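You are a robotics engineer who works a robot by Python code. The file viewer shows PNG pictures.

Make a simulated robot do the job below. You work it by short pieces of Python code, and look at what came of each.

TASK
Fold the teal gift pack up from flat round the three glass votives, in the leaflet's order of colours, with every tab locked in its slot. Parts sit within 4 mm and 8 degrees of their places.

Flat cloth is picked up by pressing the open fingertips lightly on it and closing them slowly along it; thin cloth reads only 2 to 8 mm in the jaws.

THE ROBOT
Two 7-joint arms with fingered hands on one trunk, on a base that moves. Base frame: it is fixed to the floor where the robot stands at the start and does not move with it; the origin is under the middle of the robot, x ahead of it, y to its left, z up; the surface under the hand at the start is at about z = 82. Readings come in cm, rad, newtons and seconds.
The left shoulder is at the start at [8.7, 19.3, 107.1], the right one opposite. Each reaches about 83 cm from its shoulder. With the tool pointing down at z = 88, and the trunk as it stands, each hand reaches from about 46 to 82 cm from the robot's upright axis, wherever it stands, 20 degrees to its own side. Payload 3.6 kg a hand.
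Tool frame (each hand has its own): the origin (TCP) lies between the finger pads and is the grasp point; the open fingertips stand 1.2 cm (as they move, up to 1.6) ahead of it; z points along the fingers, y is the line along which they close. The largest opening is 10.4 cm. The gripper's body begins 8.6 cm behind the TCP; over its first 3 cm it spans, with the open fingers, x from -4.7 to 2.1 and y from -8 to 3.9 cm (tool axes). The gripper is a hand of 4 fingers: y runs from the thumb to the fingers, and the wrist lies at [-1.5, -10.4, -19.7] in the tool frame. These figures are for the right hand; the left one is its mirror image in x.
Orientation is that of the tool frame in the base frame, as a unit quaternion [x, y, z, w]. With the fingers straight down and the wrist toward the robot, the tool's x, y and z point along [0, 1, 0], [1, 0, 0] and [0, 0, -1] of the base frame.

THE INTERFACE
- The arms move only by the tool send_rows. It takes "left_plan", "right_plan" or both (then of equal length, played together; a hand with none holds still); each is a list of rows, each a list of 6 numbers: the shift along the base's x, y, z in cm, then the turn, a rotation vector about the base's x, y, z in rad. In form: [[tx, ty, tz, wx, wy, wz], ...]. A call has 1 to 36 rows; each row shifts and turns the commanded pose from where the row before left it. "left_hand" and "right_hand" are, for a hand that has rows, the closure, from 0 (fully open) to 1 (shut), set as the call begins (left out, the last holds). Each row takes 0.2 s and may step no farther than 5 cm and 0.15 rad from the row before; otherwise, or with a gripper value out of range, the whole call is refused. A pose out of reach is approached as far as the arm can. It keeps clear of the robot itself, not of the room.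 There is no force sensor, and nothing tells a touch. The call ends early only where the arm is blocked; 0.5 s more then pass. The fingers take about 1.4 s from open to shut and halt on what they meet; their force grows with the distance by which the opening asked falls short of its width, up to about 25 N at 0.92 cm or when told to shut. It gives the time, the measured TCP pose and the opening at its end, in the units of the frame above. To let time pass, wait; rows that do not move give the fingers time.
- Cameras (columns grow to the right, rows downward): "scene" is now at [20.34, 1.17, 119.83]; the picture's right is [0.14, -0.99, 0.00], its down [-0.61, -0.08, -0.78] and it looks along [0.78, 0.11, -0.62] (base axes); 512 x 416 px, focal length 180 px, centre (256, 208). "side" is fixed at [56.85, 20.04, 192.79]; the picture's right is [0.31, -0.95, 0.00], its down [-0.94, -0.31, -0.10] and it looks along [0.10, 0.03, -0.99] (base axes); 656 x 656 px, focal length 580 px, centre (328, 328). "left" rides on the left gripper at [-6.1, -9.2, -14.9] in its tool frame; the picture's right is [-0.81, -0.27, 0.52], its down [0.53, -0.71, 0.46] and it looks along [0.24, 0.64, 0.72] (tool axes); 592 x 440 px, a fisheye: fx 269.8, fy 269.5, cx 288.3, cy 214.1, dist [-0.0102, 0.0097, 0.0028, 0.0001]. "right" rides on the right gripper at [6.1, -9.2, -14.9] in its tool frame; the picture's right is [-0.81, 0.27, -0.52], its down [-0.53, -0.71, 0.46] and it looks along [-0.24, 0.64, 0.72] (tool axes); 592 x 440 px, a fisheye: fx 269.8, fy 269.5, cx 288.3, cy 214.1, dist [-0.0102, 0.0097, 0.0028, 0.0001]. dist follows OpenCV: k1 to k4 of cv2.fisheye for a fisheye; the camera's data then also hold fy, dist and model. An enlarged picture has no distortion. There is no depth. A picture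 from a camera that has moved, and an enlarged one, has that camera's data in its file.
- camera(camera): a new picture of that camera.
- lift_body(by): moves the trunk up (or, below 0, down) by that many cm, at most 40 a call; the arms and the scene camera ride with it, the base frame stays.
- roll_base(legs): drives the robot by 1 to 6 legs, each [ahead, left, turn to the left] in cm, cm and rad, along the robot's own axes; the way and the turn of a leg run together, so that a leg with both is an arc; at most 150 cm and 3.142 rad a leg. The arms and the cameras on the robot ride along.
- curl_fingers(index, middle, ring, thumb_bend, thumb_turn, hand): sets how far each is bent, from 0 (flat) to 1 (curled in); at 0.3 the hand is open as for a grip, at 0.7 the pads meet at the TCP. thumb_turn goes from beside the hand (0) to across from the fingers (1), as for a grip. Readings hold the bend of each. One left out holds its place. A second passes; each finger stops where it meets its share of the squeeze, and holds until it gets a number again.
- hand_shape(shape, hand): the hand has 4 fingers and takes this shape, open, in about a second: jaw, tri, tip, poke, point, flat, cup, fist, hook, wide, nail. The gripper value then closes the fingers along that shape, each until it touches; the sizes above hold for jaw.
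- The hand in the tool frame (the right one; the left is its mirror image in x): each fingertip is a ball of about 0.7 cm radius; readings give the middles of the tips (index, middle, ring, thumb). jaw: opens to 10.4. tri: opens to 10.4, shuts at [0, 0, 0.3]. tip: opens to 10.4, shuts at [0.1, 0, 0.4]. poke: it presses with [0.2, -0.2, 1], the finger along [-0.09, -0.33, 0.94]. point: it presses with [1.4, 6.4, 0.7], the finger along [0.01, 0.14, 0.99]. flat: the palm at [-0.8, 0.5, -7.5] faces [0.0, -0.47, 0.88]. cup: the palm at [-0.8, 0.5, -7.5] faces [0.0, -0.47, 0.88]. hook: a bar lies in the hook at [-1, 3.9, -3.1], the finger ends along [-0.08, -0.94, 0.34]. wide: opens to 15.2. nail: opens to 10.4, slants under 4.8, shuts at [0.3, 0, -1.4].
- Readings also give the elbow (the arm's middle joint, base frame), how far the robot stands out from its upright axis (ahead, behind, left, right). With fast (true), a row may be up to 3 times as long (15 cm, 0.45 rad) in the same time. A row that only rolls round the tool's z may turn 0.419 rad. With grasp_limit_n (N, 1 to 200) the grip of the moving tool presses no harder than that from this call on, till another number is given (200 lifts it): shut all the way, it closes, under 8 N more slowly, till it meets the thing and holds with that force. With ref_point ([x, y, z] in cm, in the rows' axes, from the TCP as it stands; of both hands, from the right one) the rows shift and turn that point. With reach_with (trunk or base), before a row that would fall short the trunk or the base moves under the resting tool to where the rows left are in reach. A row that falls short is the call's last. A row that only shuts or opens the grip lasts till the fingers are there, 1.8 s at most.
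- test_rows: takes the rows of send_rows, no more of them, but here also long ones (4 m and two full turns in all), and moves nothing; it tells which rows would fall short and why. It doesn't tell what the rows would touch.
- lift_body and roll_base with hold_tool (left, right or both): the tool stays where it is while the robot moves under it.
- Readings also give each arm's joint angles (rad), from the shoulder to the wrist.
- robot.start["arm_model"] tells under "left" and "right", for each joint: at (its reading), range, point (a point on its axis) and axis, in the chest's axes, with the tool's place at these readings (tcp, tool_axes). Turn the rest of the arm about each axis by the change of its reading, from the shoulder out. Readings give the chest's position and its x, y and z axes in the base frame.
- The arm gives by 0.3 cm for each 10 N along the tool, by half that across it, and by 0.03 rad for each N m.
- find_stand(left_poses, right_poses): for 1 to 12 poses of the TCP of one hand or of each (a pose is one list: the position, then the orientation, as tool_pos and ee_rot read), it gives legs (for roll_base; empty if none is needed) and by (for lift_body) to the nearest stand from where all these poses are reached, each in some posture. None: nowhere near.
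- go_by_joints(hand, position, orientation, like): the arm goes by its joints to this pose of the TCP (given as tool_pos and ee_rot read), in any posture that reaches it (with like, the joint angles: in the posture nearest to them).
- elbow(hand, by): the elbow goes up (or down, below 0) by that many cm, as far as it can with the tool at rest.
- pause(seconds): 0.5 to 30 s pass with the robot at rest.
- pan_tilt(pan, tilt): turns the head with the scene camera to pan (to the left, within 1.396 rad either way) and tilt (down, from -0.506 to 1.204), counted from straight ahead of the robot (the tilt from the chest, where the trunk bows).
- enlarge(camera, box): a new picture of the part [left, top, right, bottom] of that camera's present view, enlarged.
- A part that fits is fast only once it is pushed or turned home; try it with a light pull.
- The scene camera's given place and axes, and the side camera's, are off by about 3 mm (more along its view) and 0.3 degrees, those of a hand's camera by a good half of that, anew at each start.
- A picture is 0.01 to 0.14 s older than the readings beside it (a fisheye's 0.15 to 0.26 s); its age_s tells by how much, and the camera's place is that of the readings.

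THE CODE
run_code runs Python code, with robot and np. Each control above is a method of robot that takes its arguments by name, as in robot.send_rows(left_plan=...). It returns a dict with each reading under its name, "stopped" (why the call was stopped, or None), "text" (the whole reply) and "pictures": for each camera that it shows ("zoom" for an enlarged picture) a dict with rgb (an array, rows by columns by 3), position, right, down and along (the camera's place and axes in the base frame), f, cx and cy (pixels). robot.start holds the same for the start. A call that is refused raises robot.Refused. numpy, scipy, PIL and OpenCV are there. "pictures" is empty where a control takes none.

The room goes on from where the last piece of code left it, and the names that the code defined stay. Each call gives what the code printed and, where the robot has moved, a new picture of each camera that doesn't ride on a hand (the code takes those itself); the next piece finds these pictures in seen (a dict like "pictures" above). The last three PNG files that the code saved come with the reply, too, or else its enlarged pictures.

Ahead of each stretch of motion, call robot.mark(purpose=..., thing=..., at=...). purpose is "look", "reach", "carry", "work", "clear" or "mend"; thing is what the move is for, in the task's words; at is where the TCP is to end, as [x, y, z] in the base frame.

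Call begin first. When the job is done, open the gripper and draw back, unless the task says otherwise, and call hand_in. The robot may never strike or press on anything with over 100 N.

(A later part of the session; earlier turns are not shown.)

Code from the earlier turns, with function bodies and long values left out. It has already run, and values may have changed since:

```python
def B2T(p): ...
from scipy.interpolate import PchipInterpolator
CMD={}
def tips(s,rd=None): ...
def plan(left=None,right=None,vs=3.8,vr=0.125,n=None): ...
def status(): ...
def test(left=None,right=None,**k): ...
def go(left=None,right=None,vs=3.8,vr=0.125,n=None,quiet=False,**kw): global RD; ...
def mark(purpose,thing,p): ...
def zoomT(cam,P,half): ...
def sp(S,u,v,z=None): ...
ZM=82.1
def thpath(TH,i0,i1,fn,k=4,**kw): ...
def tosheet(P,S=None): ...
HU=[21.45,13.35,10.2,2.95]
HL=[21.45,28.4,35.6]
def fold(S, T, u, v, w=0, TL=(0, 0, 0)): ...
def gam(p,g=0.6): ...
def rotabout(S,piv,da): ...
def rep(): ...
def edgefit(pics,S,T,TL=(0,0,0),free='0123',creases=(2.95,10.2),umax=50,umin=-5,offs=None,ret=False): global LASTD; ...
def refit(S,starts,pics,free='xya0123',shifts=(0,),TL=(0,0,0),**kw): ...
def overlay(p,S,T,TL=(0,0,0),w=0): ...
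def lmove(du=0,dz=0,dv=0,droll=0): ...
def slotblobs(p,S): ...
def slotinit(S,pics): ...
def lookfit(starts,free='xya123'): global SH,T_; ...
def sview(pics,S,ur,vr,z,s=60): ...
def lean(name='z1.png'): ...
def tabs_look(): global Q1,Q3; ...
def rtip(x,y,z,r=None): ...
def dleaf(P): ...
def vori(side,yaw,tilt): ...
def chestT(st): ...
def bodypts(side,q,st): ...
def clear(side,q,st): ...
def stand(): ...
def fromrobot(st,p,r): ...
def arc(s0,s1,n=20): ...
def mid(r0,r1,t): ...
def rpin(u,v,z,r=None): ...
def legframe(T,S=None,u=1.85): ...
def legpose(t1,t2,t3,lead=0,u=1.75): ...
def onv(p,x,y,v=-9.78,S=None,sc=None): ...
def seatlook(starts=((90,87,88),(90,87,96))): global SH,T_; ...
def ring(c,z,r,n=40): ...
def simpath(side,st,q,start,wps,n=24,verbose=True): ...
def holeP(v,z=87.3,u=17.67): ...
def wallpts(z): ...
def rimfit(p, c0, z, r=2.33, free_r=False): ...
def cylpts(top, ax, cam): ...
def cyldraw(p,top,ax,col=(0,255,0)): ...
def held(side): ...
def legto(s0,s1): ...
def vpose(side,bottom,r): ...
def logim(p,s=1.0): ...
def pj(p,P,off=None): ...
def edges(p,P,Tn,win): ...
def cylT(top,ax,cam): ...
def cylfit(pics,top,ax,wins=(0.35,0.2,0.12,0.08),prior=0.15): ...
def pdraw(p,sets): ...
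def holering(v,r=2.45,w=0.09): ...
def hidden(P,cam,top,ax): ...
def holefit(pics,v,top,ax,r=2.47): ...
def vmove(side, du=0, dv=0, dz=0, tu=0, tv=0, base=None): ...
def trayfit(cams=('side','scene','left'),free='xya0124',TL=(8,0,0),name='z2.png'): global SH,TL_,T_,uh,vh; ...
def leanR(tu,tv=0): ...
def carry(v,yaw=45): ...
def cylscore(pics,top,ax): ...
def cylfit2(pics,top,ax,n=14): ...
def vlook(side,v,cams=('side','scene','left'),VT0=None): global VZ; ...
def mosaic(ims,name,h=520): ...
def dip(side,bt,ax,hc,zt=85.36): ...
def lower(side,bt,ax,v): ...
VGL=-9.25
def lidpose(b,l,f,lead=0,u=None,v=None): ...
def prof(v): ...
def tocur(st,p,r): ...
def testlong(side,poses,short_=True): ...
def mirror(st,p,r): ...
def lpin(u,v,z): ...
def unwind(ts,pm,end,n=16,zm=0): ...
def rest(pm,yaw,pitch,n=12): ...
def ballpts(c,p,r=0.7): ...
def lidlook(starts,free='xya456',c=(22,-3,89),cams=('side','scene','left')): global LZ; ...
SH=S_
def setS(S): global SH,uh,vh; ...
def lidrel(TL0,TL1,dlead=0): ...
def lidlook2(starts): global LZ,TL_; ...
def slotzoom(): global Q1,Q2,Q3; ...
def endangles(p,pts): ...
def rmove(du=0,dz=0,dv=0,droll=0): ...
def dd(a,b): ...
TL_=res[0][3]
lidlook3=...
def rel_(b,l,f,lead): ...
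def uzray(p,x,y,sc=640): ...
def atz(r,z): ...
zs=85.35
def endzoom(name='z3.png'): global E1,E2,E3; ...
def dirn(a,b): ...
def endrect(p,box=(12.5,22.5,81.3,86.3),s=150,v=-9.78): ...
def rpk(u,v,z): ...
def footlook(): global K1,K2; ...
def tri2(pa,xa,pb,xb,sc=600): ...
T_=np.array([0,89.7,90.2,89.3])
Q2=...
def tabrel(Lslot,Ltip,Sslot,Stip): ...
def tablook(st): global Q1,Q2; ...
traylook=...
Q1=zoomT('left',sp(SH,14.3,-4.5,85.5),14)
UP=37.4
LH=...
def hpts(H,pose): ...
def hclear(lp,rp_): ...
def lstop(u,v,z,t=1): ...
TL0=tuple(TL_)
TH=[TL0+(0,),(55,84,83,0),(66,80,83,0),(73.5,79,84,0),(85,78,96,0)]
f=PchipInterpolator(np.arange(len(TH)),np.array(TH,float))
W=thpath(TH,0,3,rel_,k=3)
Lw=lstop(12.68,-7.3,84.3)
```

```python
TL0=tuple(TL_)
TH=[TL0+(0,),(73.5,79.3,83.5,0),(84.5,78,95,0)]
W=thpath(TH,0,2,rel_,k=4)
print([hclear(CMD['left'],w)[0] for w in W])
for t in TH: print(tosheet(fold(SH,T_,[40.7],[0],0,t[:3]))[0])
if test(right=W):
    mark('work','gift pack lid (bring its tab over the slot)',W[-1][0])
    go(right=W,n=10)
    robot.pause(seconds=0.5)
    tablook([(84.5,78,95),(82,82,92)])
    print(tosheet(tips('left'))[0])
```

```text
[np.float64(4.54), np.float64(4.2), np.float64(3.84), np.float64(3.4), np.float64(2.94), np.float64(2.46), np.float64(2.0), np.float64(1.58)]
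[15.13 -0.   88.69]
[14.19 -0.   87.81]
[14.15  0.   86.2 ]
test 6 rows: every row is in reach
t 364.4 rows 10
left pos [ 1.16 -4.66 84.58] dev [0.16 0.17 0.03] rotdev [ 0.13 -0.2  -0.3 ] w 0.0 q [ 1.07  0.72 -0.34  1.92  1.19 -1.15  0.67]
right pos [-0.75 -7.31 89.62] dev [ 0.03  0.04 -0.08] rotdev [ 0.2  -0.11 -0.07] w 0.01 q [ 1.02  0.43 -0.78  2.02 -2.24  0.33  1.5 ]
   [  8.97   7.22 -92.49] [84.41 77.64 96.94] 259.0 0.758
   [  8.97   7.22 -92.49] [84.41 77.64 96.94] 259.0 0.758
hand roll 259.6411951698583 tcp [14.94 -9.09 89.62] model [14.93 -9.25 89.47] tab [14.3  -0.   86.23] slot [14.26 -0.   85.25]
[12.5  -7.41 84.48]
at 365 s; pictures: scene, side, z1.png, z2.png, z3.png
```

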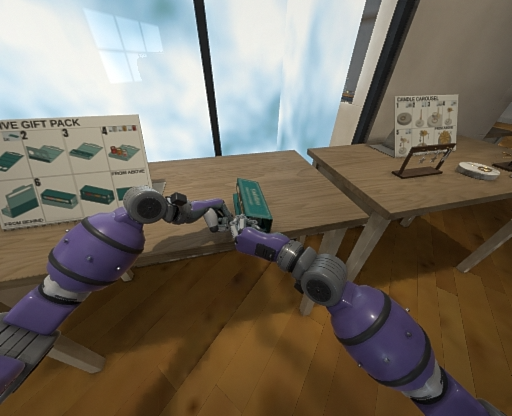

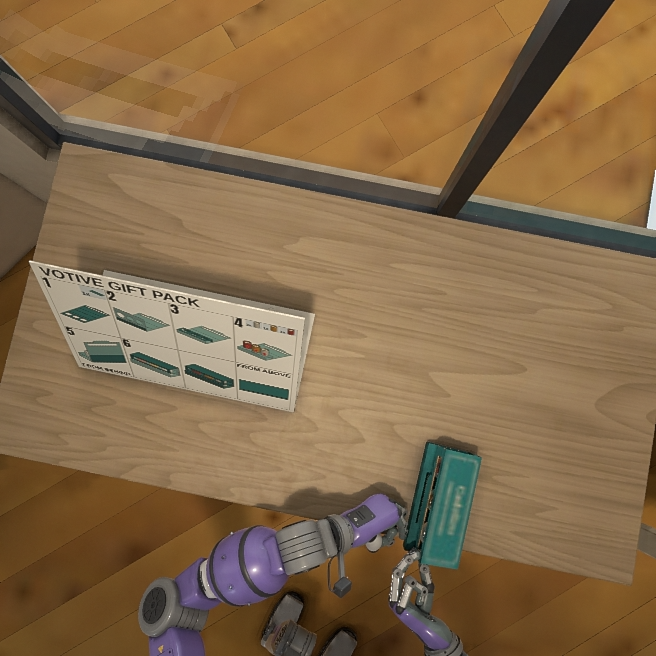

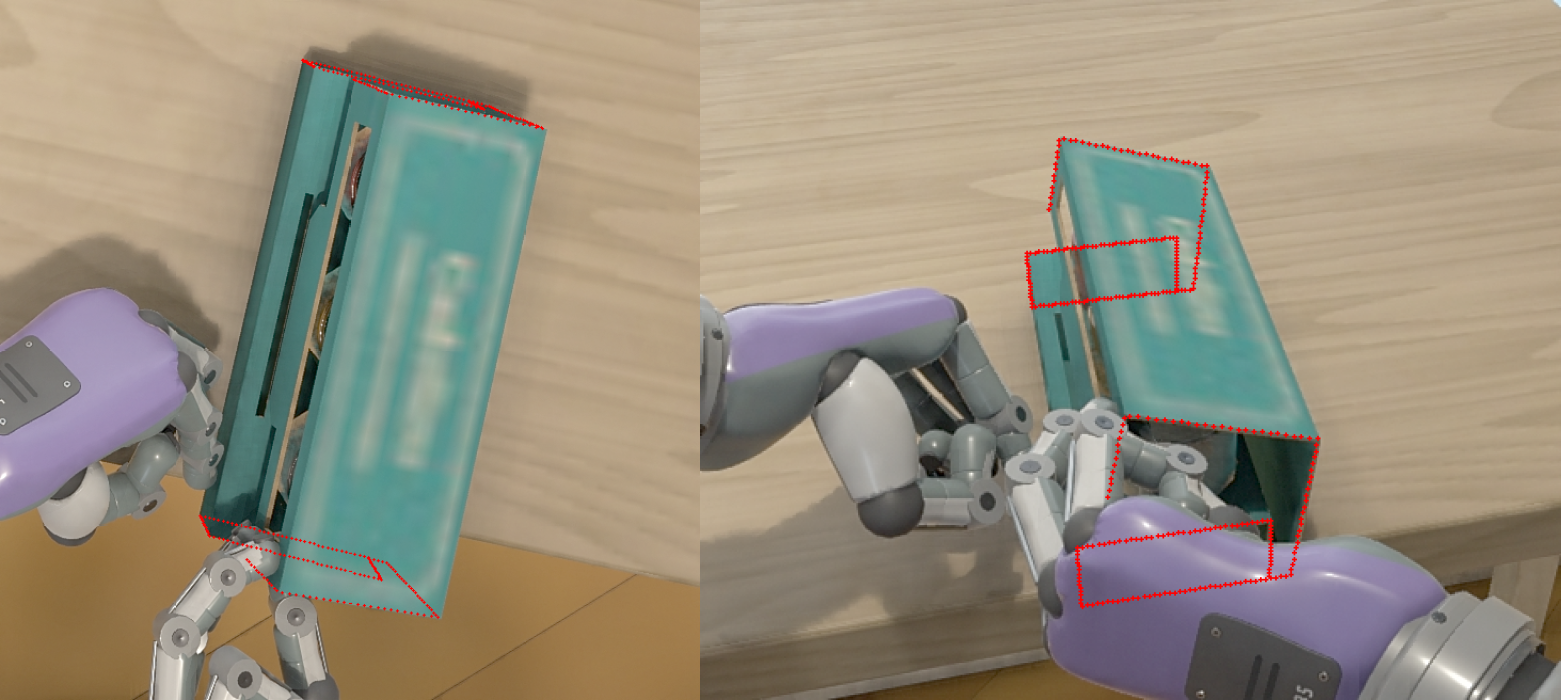

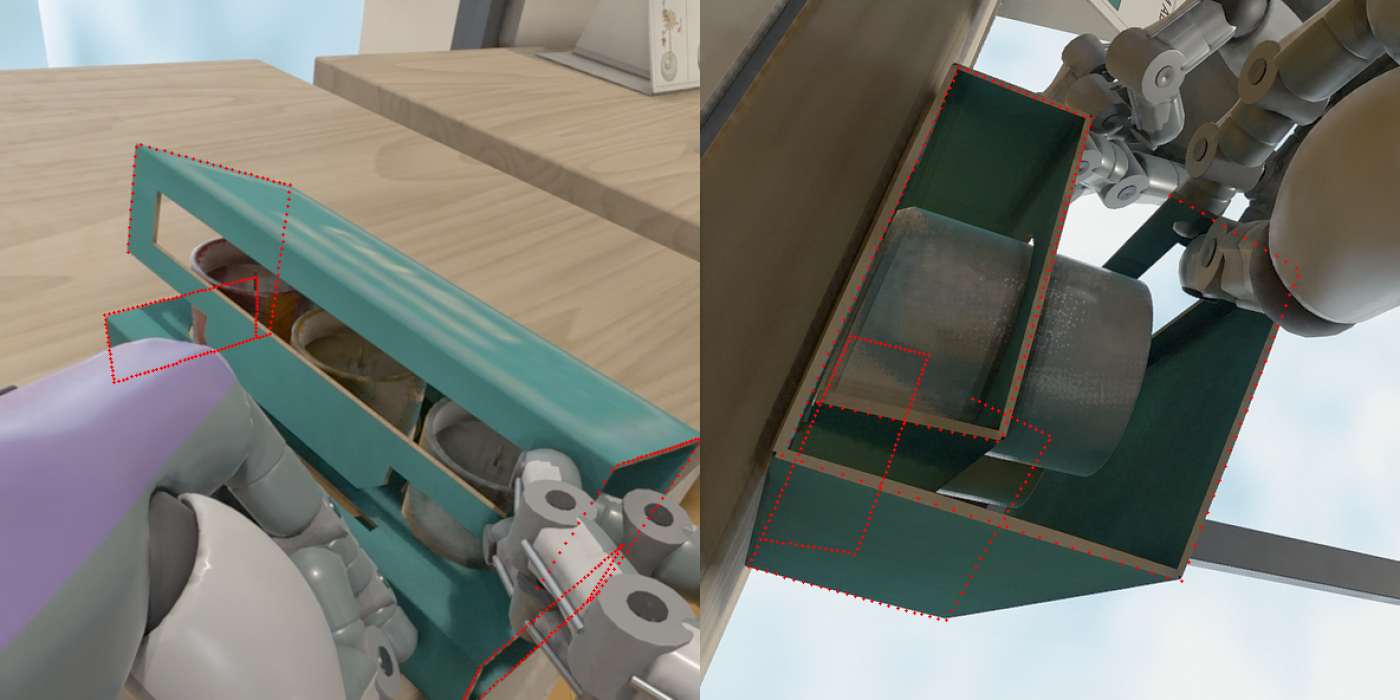

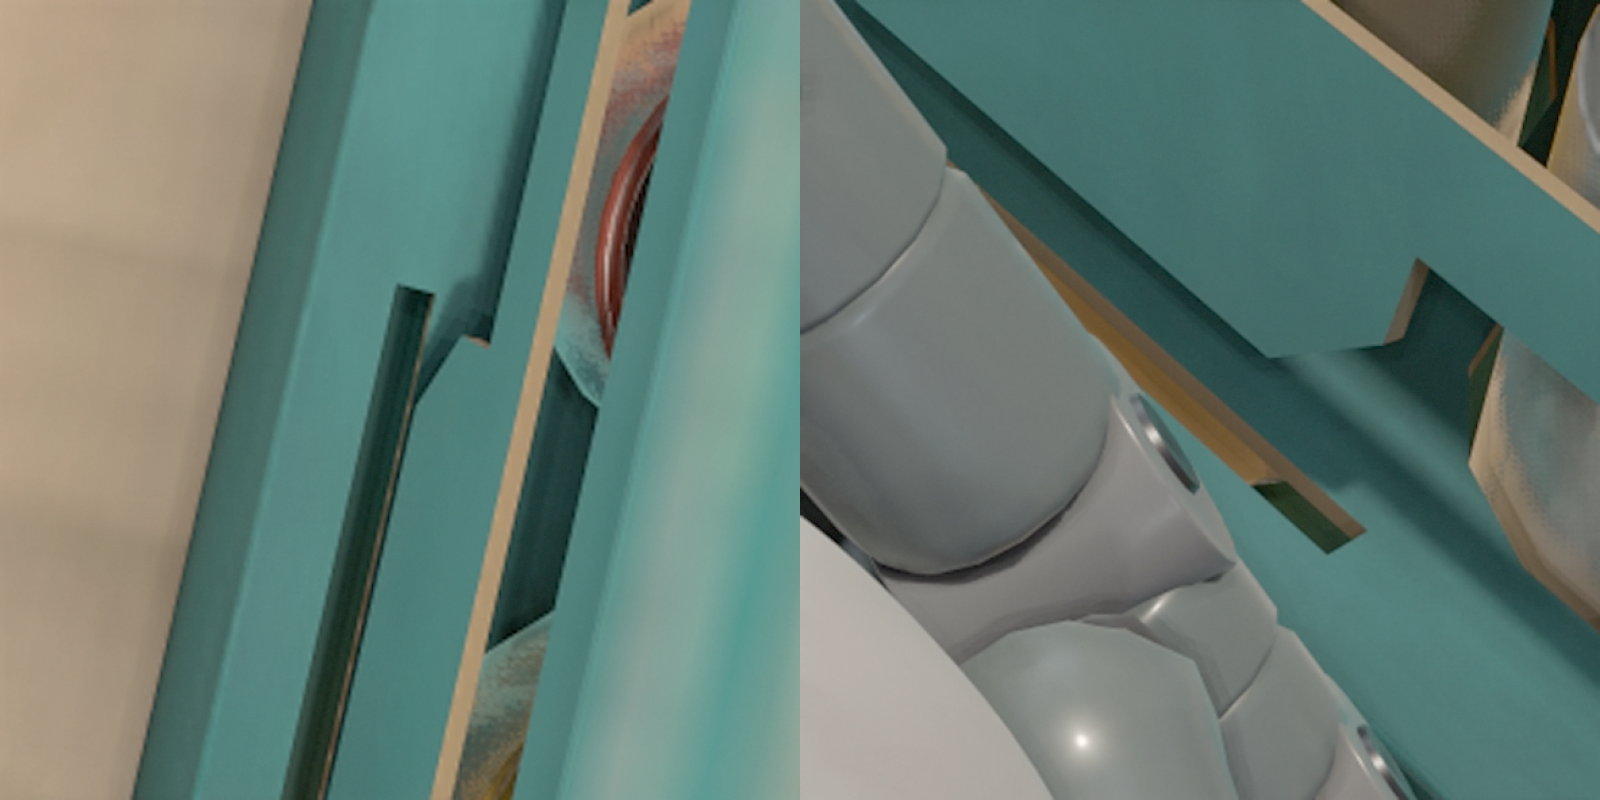

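```python
print(tabrel((529,553),(470,357),(398,286),(415,405)))
print(atz(uzray(Q2,398,286,sc=800),zs),atz(uzray(Q2,433,293,sc=800),zs),atz(uzray(Q2,284,790,sc=800),zs))
print(atz(uzray(Q1,529,553,sc=800),zs),atz(uzray(Q1,566,531,sc=800),zs))
for t in [(85.5,79,96.5),(86.5,80.5,96),(87,82,95.5),(88,84,94),(89,87,92),(90,90,90)]:
    print(t,sum(t),tosheet(fold(SH,T_,[UP,39.4,40.7],[0]*3,0,t))[:,[0,2]].round(2).tolist())
```

```text
outer face from slot left edge 0.23 height over deck 0.86
(np.float64(0.2253368075057658), np.float64(0.8599999999999994))
[14.1   4.65 85.35] [14.43  4.67 85.35] [14.09 -0.08 85.35]
[14.33 -4.83 85.35] [14.67 -4.83 85.35]
(85.5, 79, 96.5) 261.0 [[14.78, 89.17], [14.46, 87.2], [14.26, 85.92]]
(86.5, 80.5, 96) 263.0 [[14.64, 88.87], [14.4, 86.89], [14.24, 85.59]]
(87, 82, 95.5) 264.5 [[14.57, 88.62], [14.38, 86.63], [14.26, 85.34]]
(88, 84, 94) 266 [[14.44, 88.25], [14.3, 86.26], [14.21, 84.96]]
(89, 87, 92) 268 [[14.33, 87.75], [14.26, 85.75], [14.21, 84.45]]
(90, 90, 90) 270 [[14.25, 87.25], [14.25, 85.25], [14.25, 83.95]]
at 365 s; pictures: none, as the robot has not moved
```

```python
from scipy.optimize import fsolve
def tabpos(t): return tosheet(fold(SH,T_,[40.7],[0],0,t))[0][[0,2]]
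def tsolve(du,dz,ds,T0=None):
    T0=np.array(TL_ if T0 is None else T0);p0=tabpos(T0)
    return fsolve(lambda t:np.r_[tabpos(t)-p0-[du,dz],(t.sum()-T0.sum()-ds)*0.1],T0)
TL0=tuple(TL_)
t1=tsolve(-0.15,-0.6,3);print(t1,tabpos(t1))
w=rel_(*t1,0);print(hclear(CMD['left'],w))
mark('work','gift pack lid (line its tab up with the slot)',w[0])
go(right=[w],n=4)
robot.pause(seconds=0.5)
tablook([tuple(t1)])
```

```text
[86.51 80.31 95.18] [14.15 85.63]
(np.float64(1.16), (4, 2))
t 366.0 rows 4
left pos [ 1.14 -4.63 84.59] dev [0.13 0.2  0.04] rotdev [ 0.13 -0.2  -0.3 ] w 0.0 q [ 1.07  0.72 -0.34  1.92  1.19 -1.15  0.67]
right pos [-0.79 -7.08 89.  ] dev [-0.02 -0.04 -0.13] rotdev [ 0.28 -0.03  0.  ] w 0.01 q [ 1.02  0.41 -0.78  2.02 -2.27  0.36  1.49]
   [  9.03   7.2  -92.43] [86.91 80.22 94.71] 261.8 0.747
hand roll 262.56299449919265 tcp [14.68 -9.21 89.  ] model [14.55 -9.25 88.86] tab [14.08 -0.   85.6 ] slot [14.26  0.   85.25]
at 367 s; pictures: scene, side, z1.png, z2.png, z3.png
```

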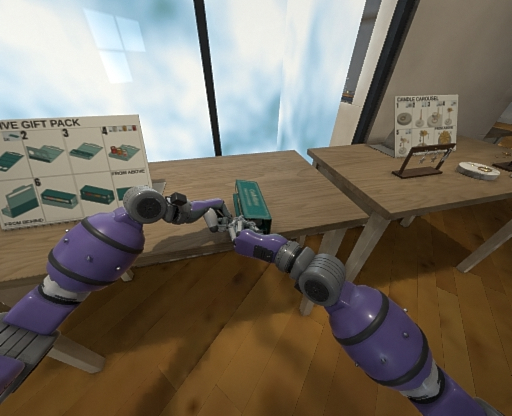

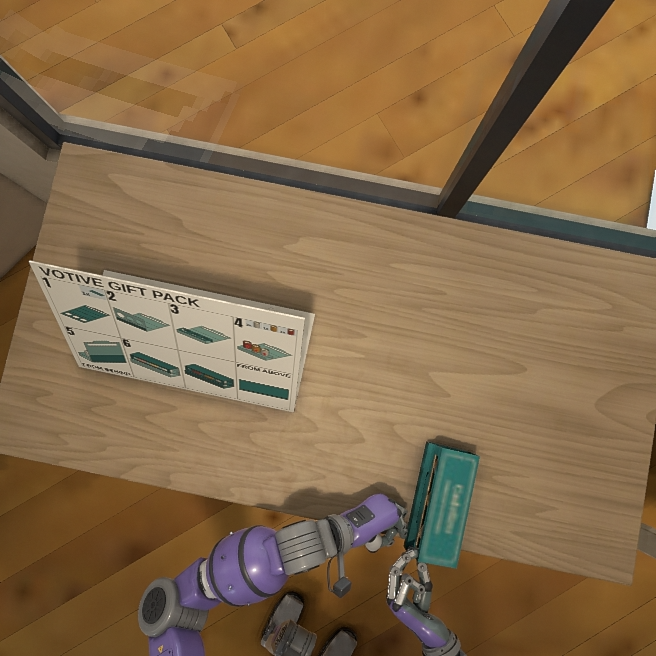

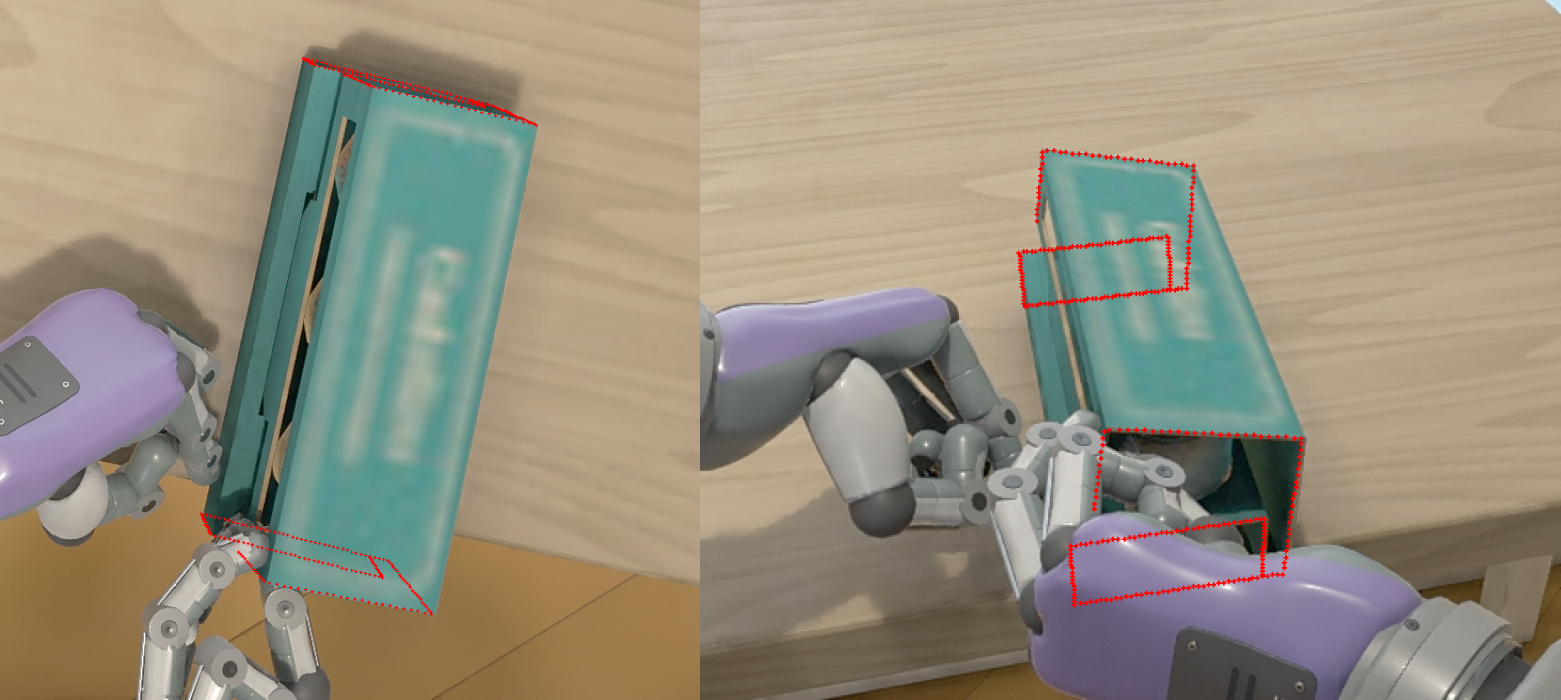

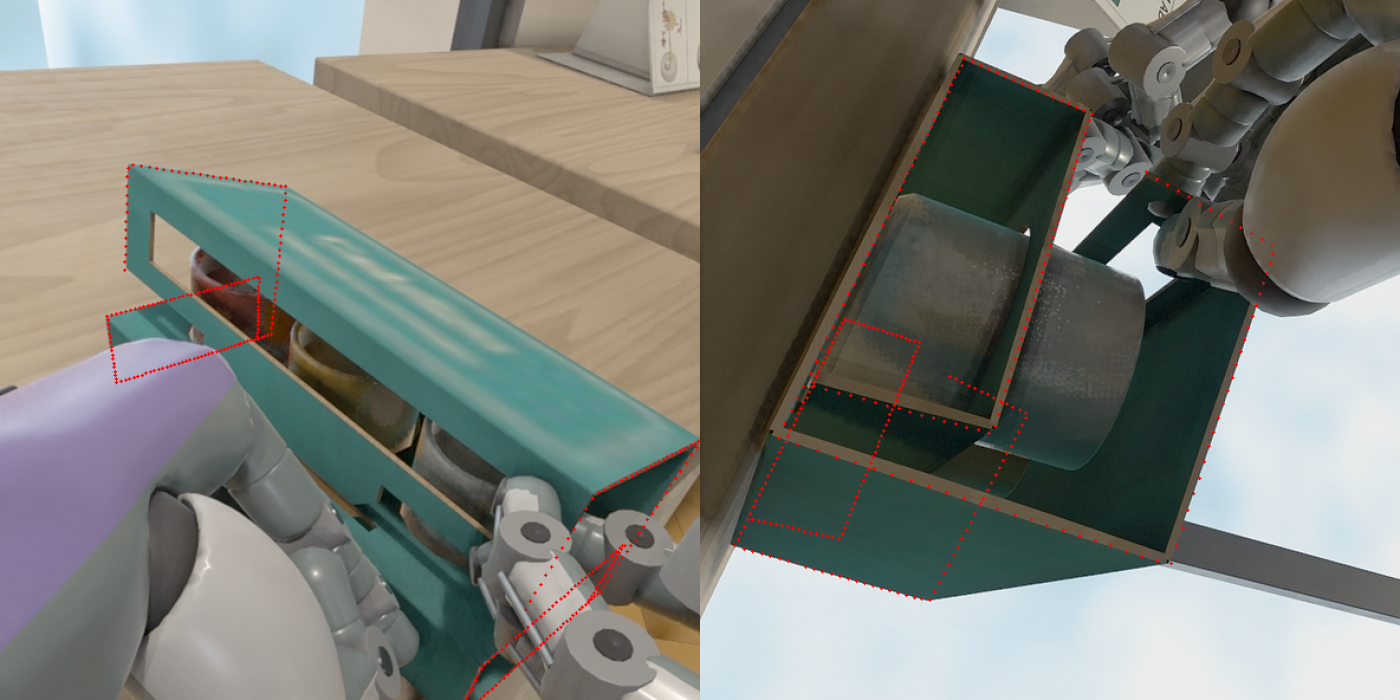

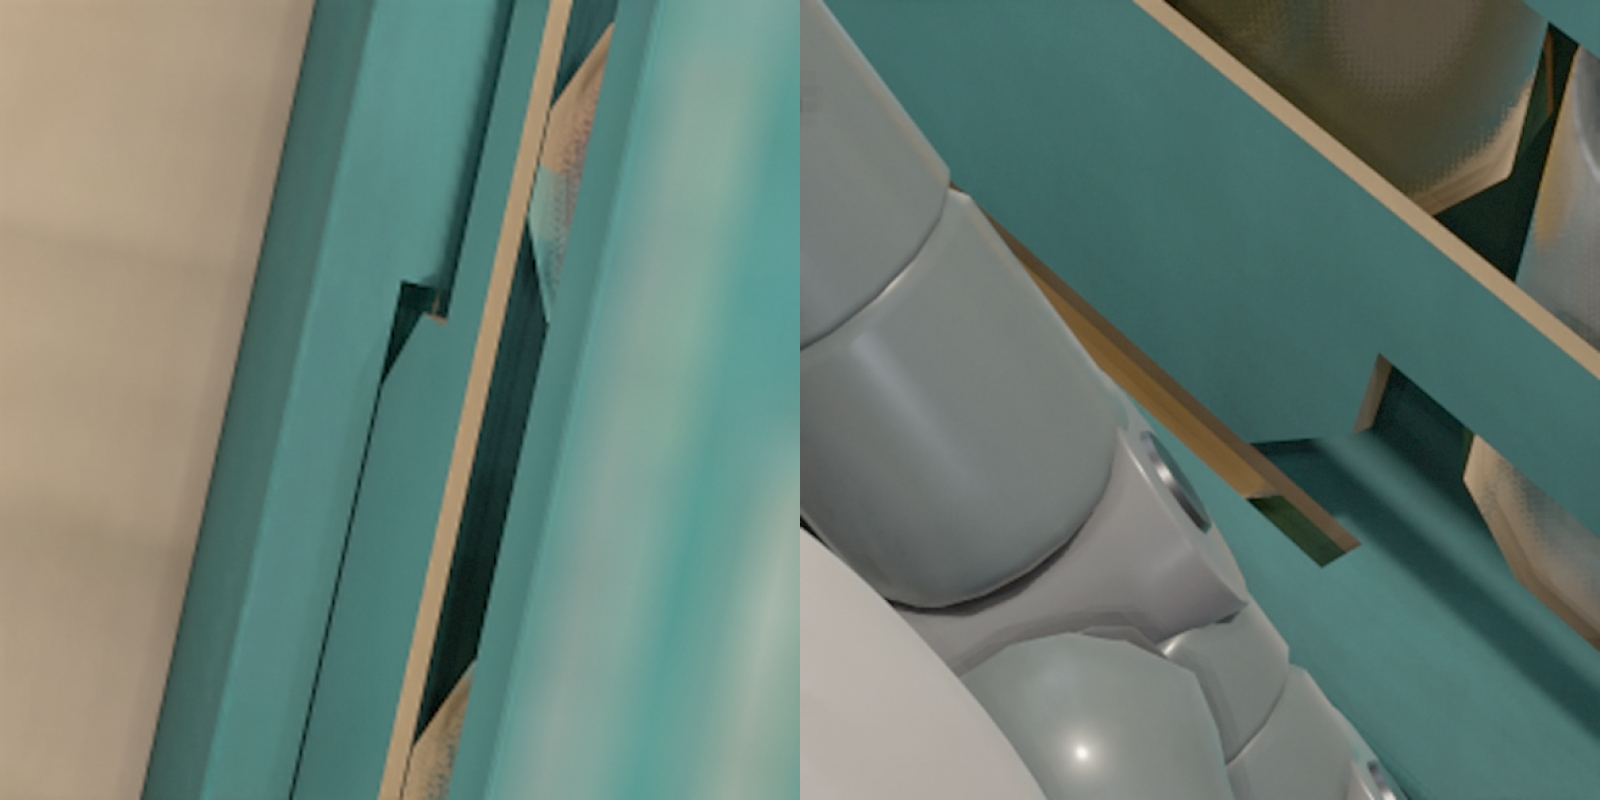

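```python
print(tabrel((522,567),(450,445),(401,282),(383,383)))
print(tosheet(tips('right')),tosheet(tips('left'))[0])
```

```text
outer face from slot left edge -0.07 height over deck 0.55
(np.float64(-0.06596768952060827), np.float64(0.5499999999999972))
[[ 14.1   -9.02  88.09]
 [ 14.4   -8.87  89.85]
 [ 15.82 -15.62  91.68]
 [ 15.33  -8.87  88.9 ]] [12.34 -7.72 84.62]
at 367 s; pictures: none, as the robot has not moved
```

```python
print(tosheet(B2T(Q1['position'])),tosheet(B2T(Q2['position'])))
for z in [85.35,85.6,85.8,86.0]:
    print(z,atz(uzray(Q1,450,445,sc=800),z)[0]-atz(uzray(Q1,522,567,sc=800),zs)[0], atz(uzray(Q2,383,383,sc=800),z)[0]-atz(uzray(Q2,401,282,sc=800),zs)[0])
print(atz(uzray(Q1,522,567,sc=800),zs),atz(uzray(Q1,561,546,sc=800),zs))
Q3=zoomT('left',sp(SH,14.4,-4.2,85.6),8)
Q4=zoomT('side',sp(SH,14.3,-4.0,85.7),5)
Q5=zoomT('scene',sp(SH,14.3,3,85.7),8)
mosaic([gam(Q3,0.55),gam(Q4,0.55)],'z1.png',800)
mosaic([gam(Q5,0.55)],'z2.png',800)
traylook()
```

```text
[[  3.46 -13.26  99.6 ]] [[ -6.69  15.35 193.13]]
85.35 0.3629696713285071 0.04035359858498211
85.6 0.16795711467545438 -0.00797425964483267
85.8 0.011947069353011486 -0.04663654622868307
86.0 -0.1440629759694314 -0.08529883281253348
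[14.21 -4.91 85.35] [14.56 -4.92 85.35]
cam [[ 23.77 -23.78  82.38]]
at 367 s; pictures: z1.png, z2.png, z3.png
```

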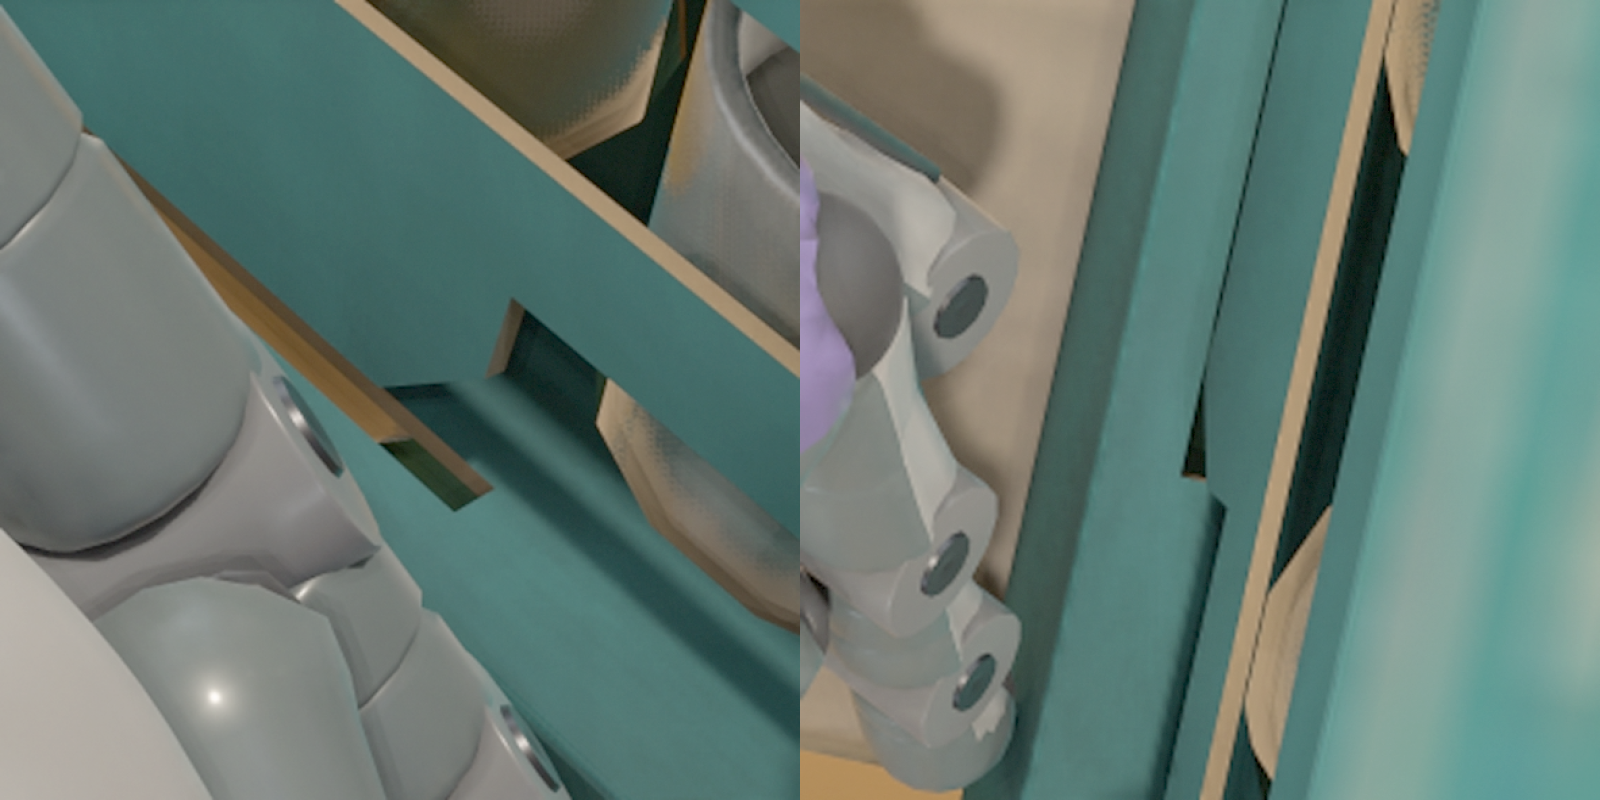

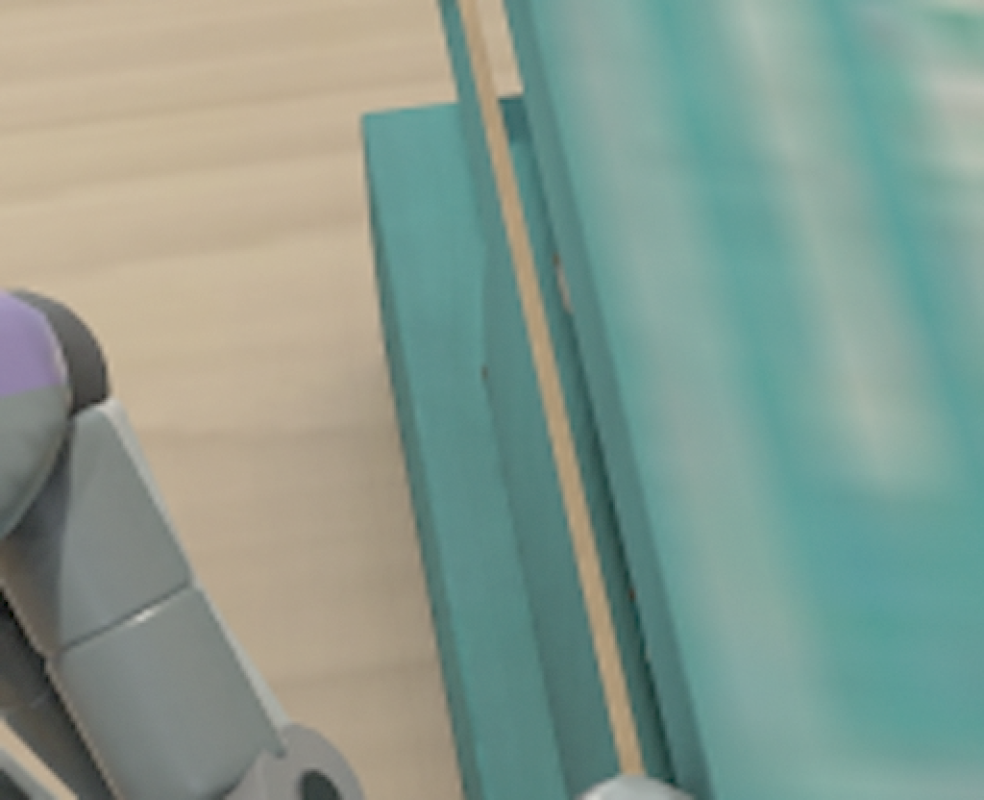

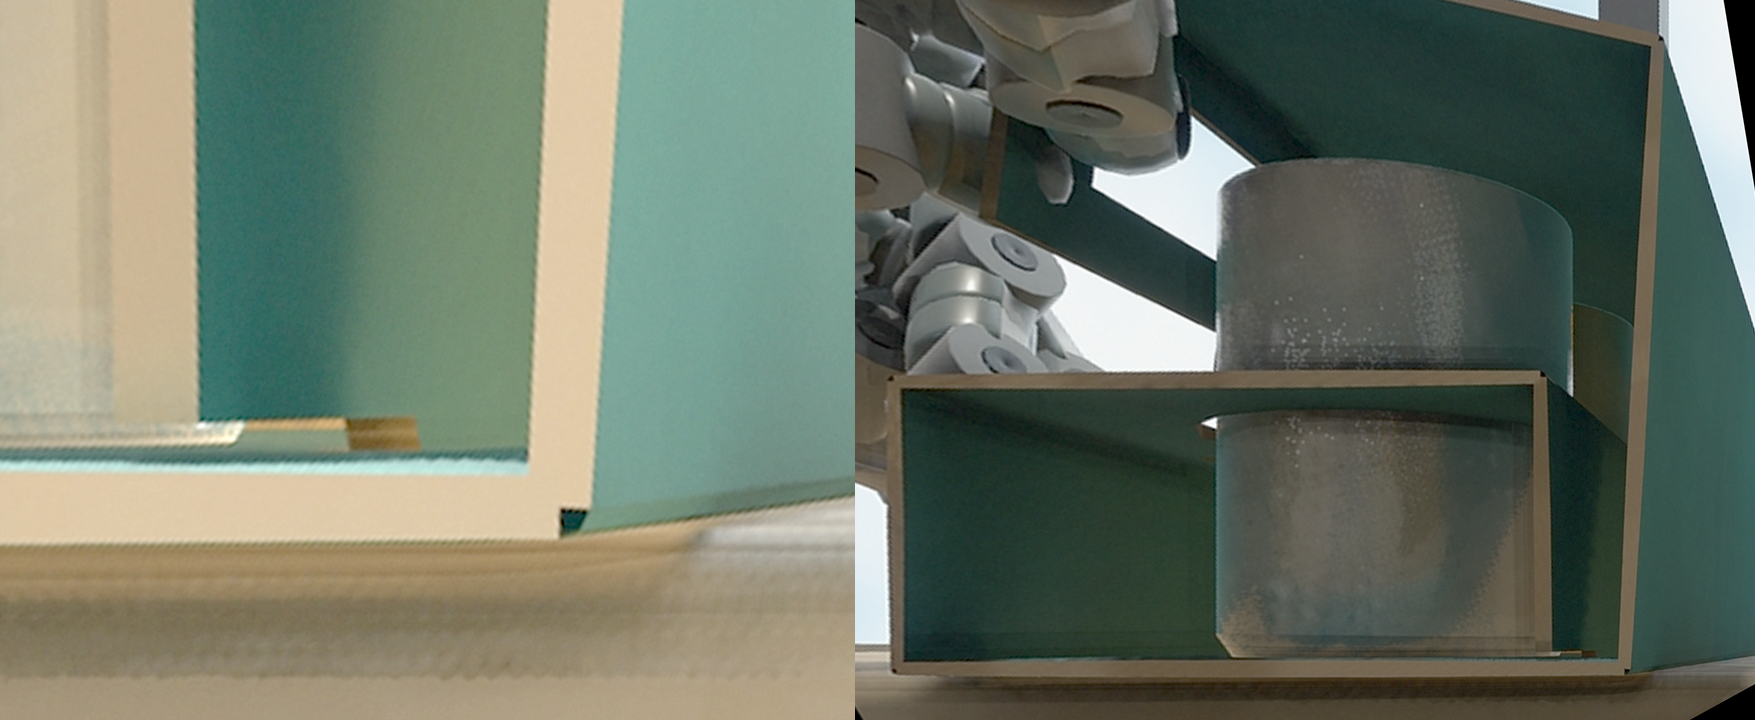

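```python
TL0=tuple(TL_)
ta=tsolve(0.11,-0.3,1.2);tb=tsolve(0.11,-0.8,3.2);print(ta,tb)
W=[rel_(*ta,0),rel_(*tb,0)];print([hclear(CMD['left'],w) for w in W])
mark('work','gift pack lid (tab into its slot)',W[-1][0])
go(right=W,n=5)
robot.pause(seconds=0.5)
tablook([tuple(tb)])
traylook('z1.png')
```

```text
[86.39 83.03 93.62] [87.24 86.1  91.69]
[(np.float64(1.14), (4, 2)), (np.float64(1.06), (4, 2))]
t 368.1 rows 5
left pos [ 1.14 -4.65 84.61] dev [0.13 0.18 0.06] rotdev [ 0.13 -0.2  -0.3 ] w 0.0 q [ 1.07  0.72 -0.33  1.92  1.19 -1.15  0.67]
right pos [-0.75 -6.96 88.25] dev [ 0.01  0.   -0.1 ] rotdev [ 0.32 -0.02  0.31] w 0.01 q [ 1.03  0.42 -0.8   2.02 -2.29  0.39  1.47]
   [  9.     7.13 -92.26] [89.79 82.82 95.14] 267.8 0.772
hand roll 265.7328265987221 tcp [14.46 -9.19 88.25] model [14.26 -9.25 88.18] tab [14.14 -0.   84.88] slot [14.26 -0.   85.25]
cam [[ 24.13 -23.69  82.18]]
at 369 s; pictures: scene, side, z2.png, z3.png, z1.png
```

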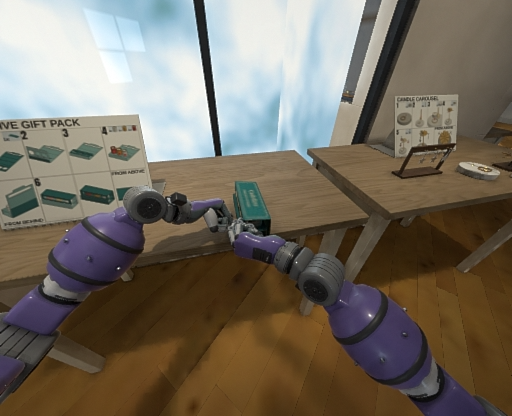

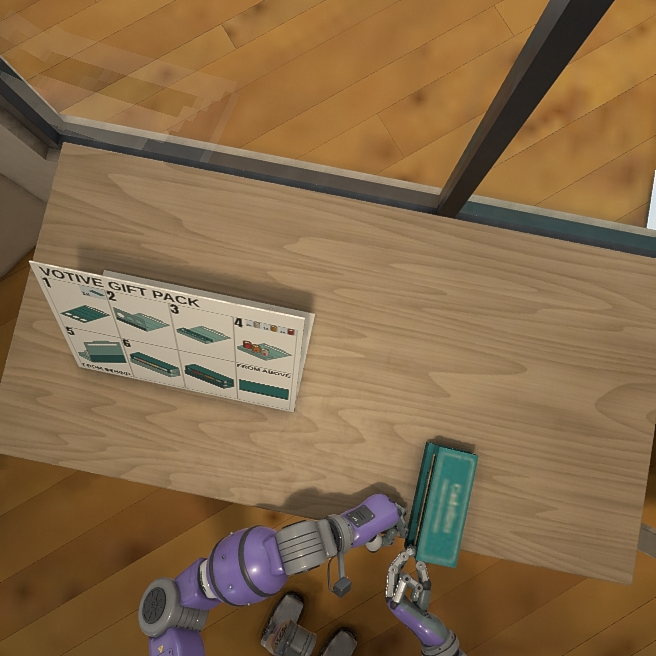

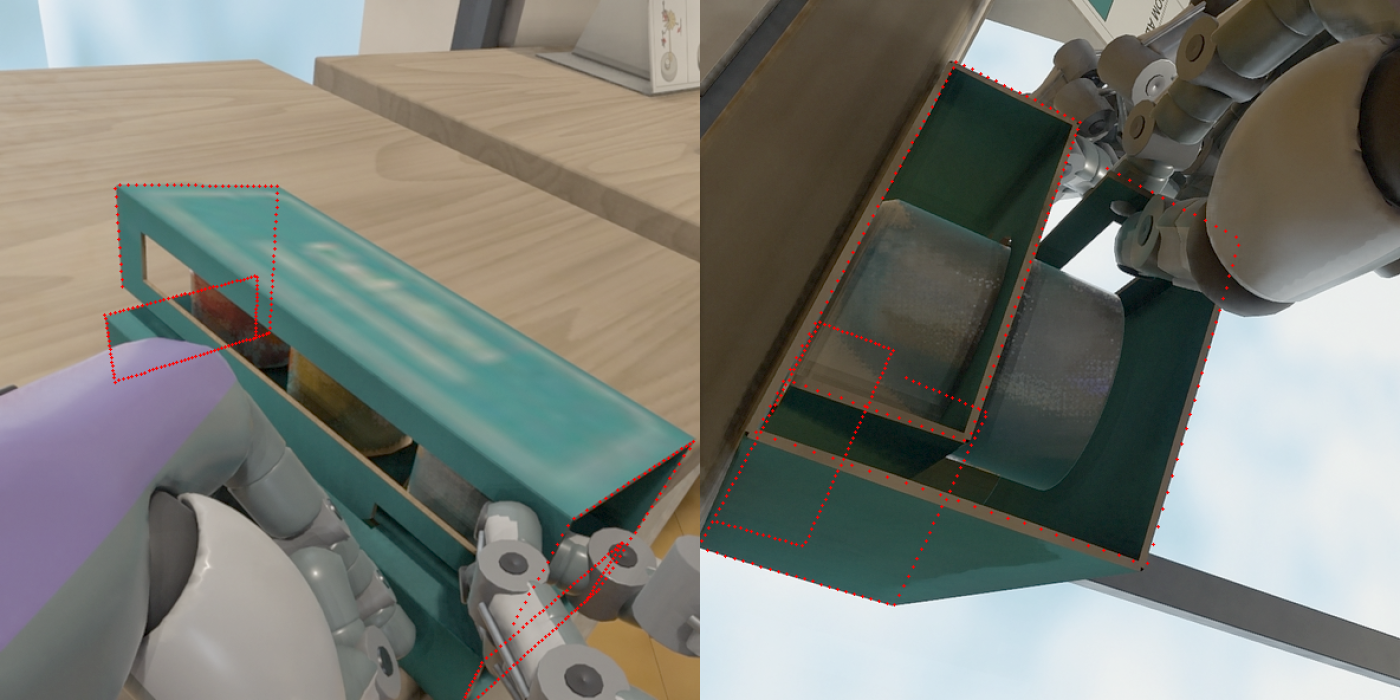

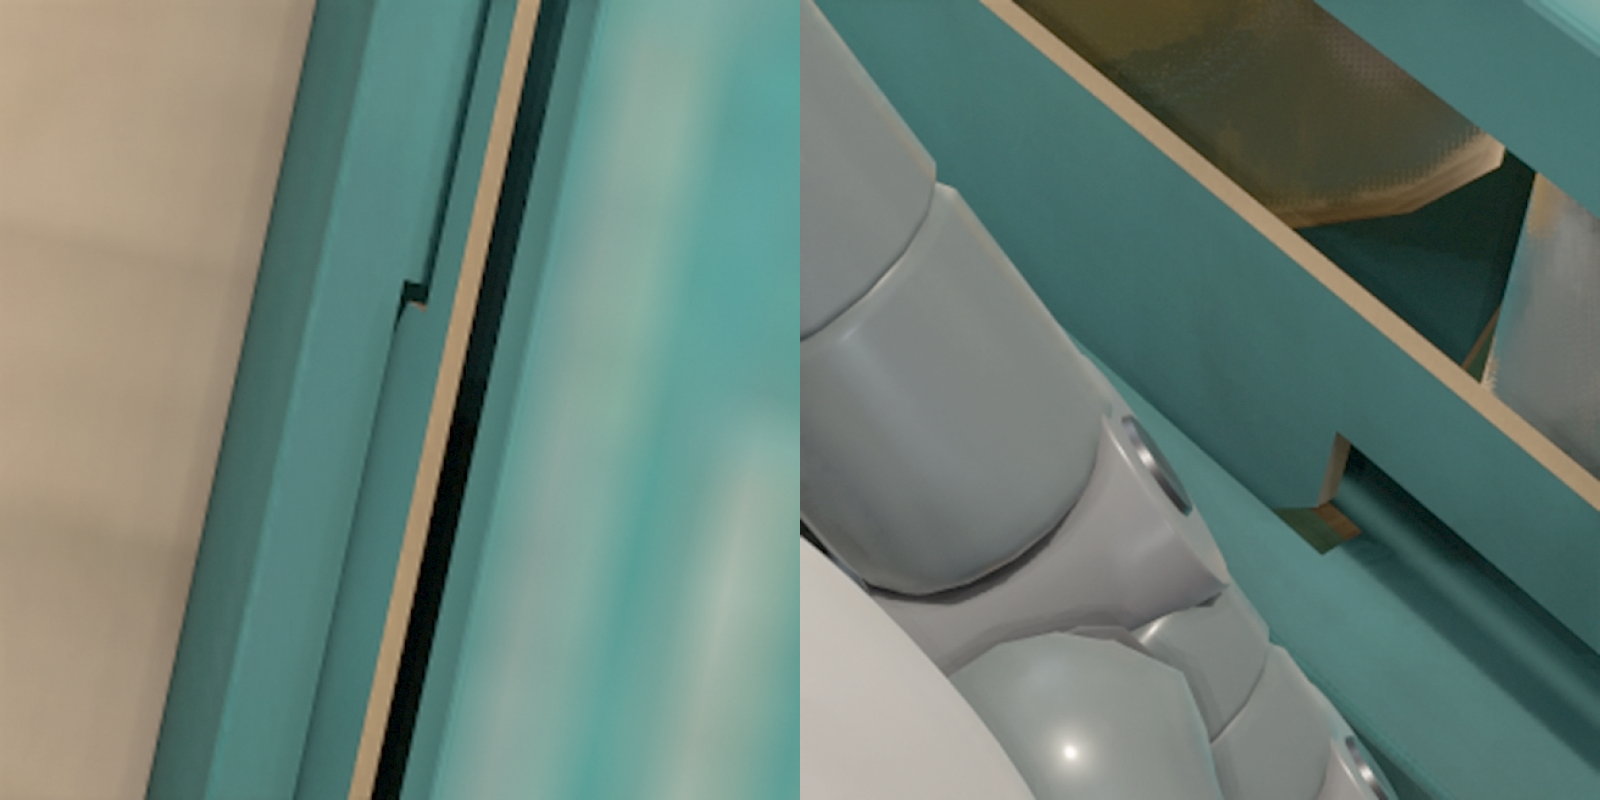

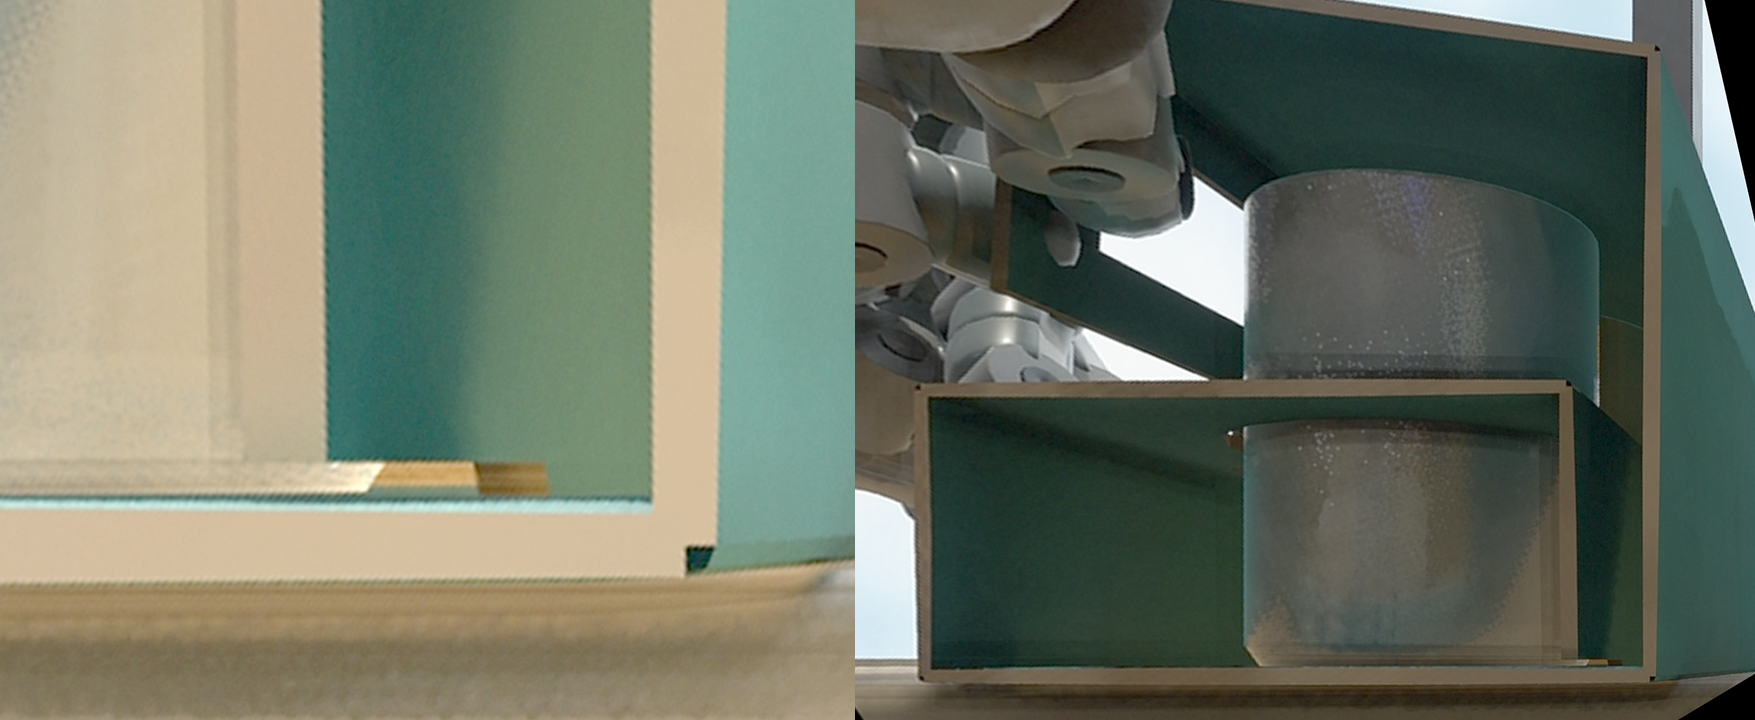

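```python
Rh=rmove(dz=-1.0,droll=4)
print(hclear(CMD['left'],Rh))
WL=[lstop(11.6,-5.8,84.8,0.9),lstop(11.2,-2.5,88,0.5),lstop(12.6,-0.3,91.3,0.15),lpin(14.9,0.4,91.0)]
PS,RW=plan(left=WL,n=12)
print([hclear(p,Rh)[0] for p in PS['left']])
def boxclear(pose):
    a=hpts(LH,pose);s=tosheet(a);r=LH[:,3]
    def d(lo,hi): 
        q=np.maximum(np.maximum(np.array(lo)-s,s-np.array(hi)),0);return np.linalg.norm(q,axis=1)-r
    return round(min(d((13.25,-9.8,82),(21.5,9.8,85.35)).min(),d((14.15,-9.8,82),(21.55,9.8,89.3)).min()),2),round((s[:,2]-r).min()-82,2)
print([boxclear(p) for p in PS['left']])
test(left=WL)
```

```text
(np.float64(0.98), (0, 0))
[np.float64(1.38), np.float64(2.19), np.float64(2.77), np.float64(3.43), np.float64(4.18), np.float64(4.76), np.float64(5.42), np.float64(6.17), np.float64(6.87), np.float64(7.25), np.float64(7.23), np.float64(7.07)]
[(np.float64(0.26), np.float64(1.69)), (np.float64(0.92), np.float64(2.04)), (np.float64(1.06), np.float64(2.6)), (np.float64(1.35), np.float64(3.39)), (np.float64(1.9), np.float64(4.29)), (np.float64(2.17), np.float64(5.2)), (np.float64(2.06), np.float64(6.27)), (np.float64(1.88), np.float64(7.5)), (np.float64(1.91), np.float64(8.4)), (np.float64(1.6), np.float64(8.57)), (np.float64(1.15), np.float64(8.45)), (np.float64(0.97), np.float64(8.27))]
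test 5 rows: every row is in reach
at 369 s; pictures: scene, side
```

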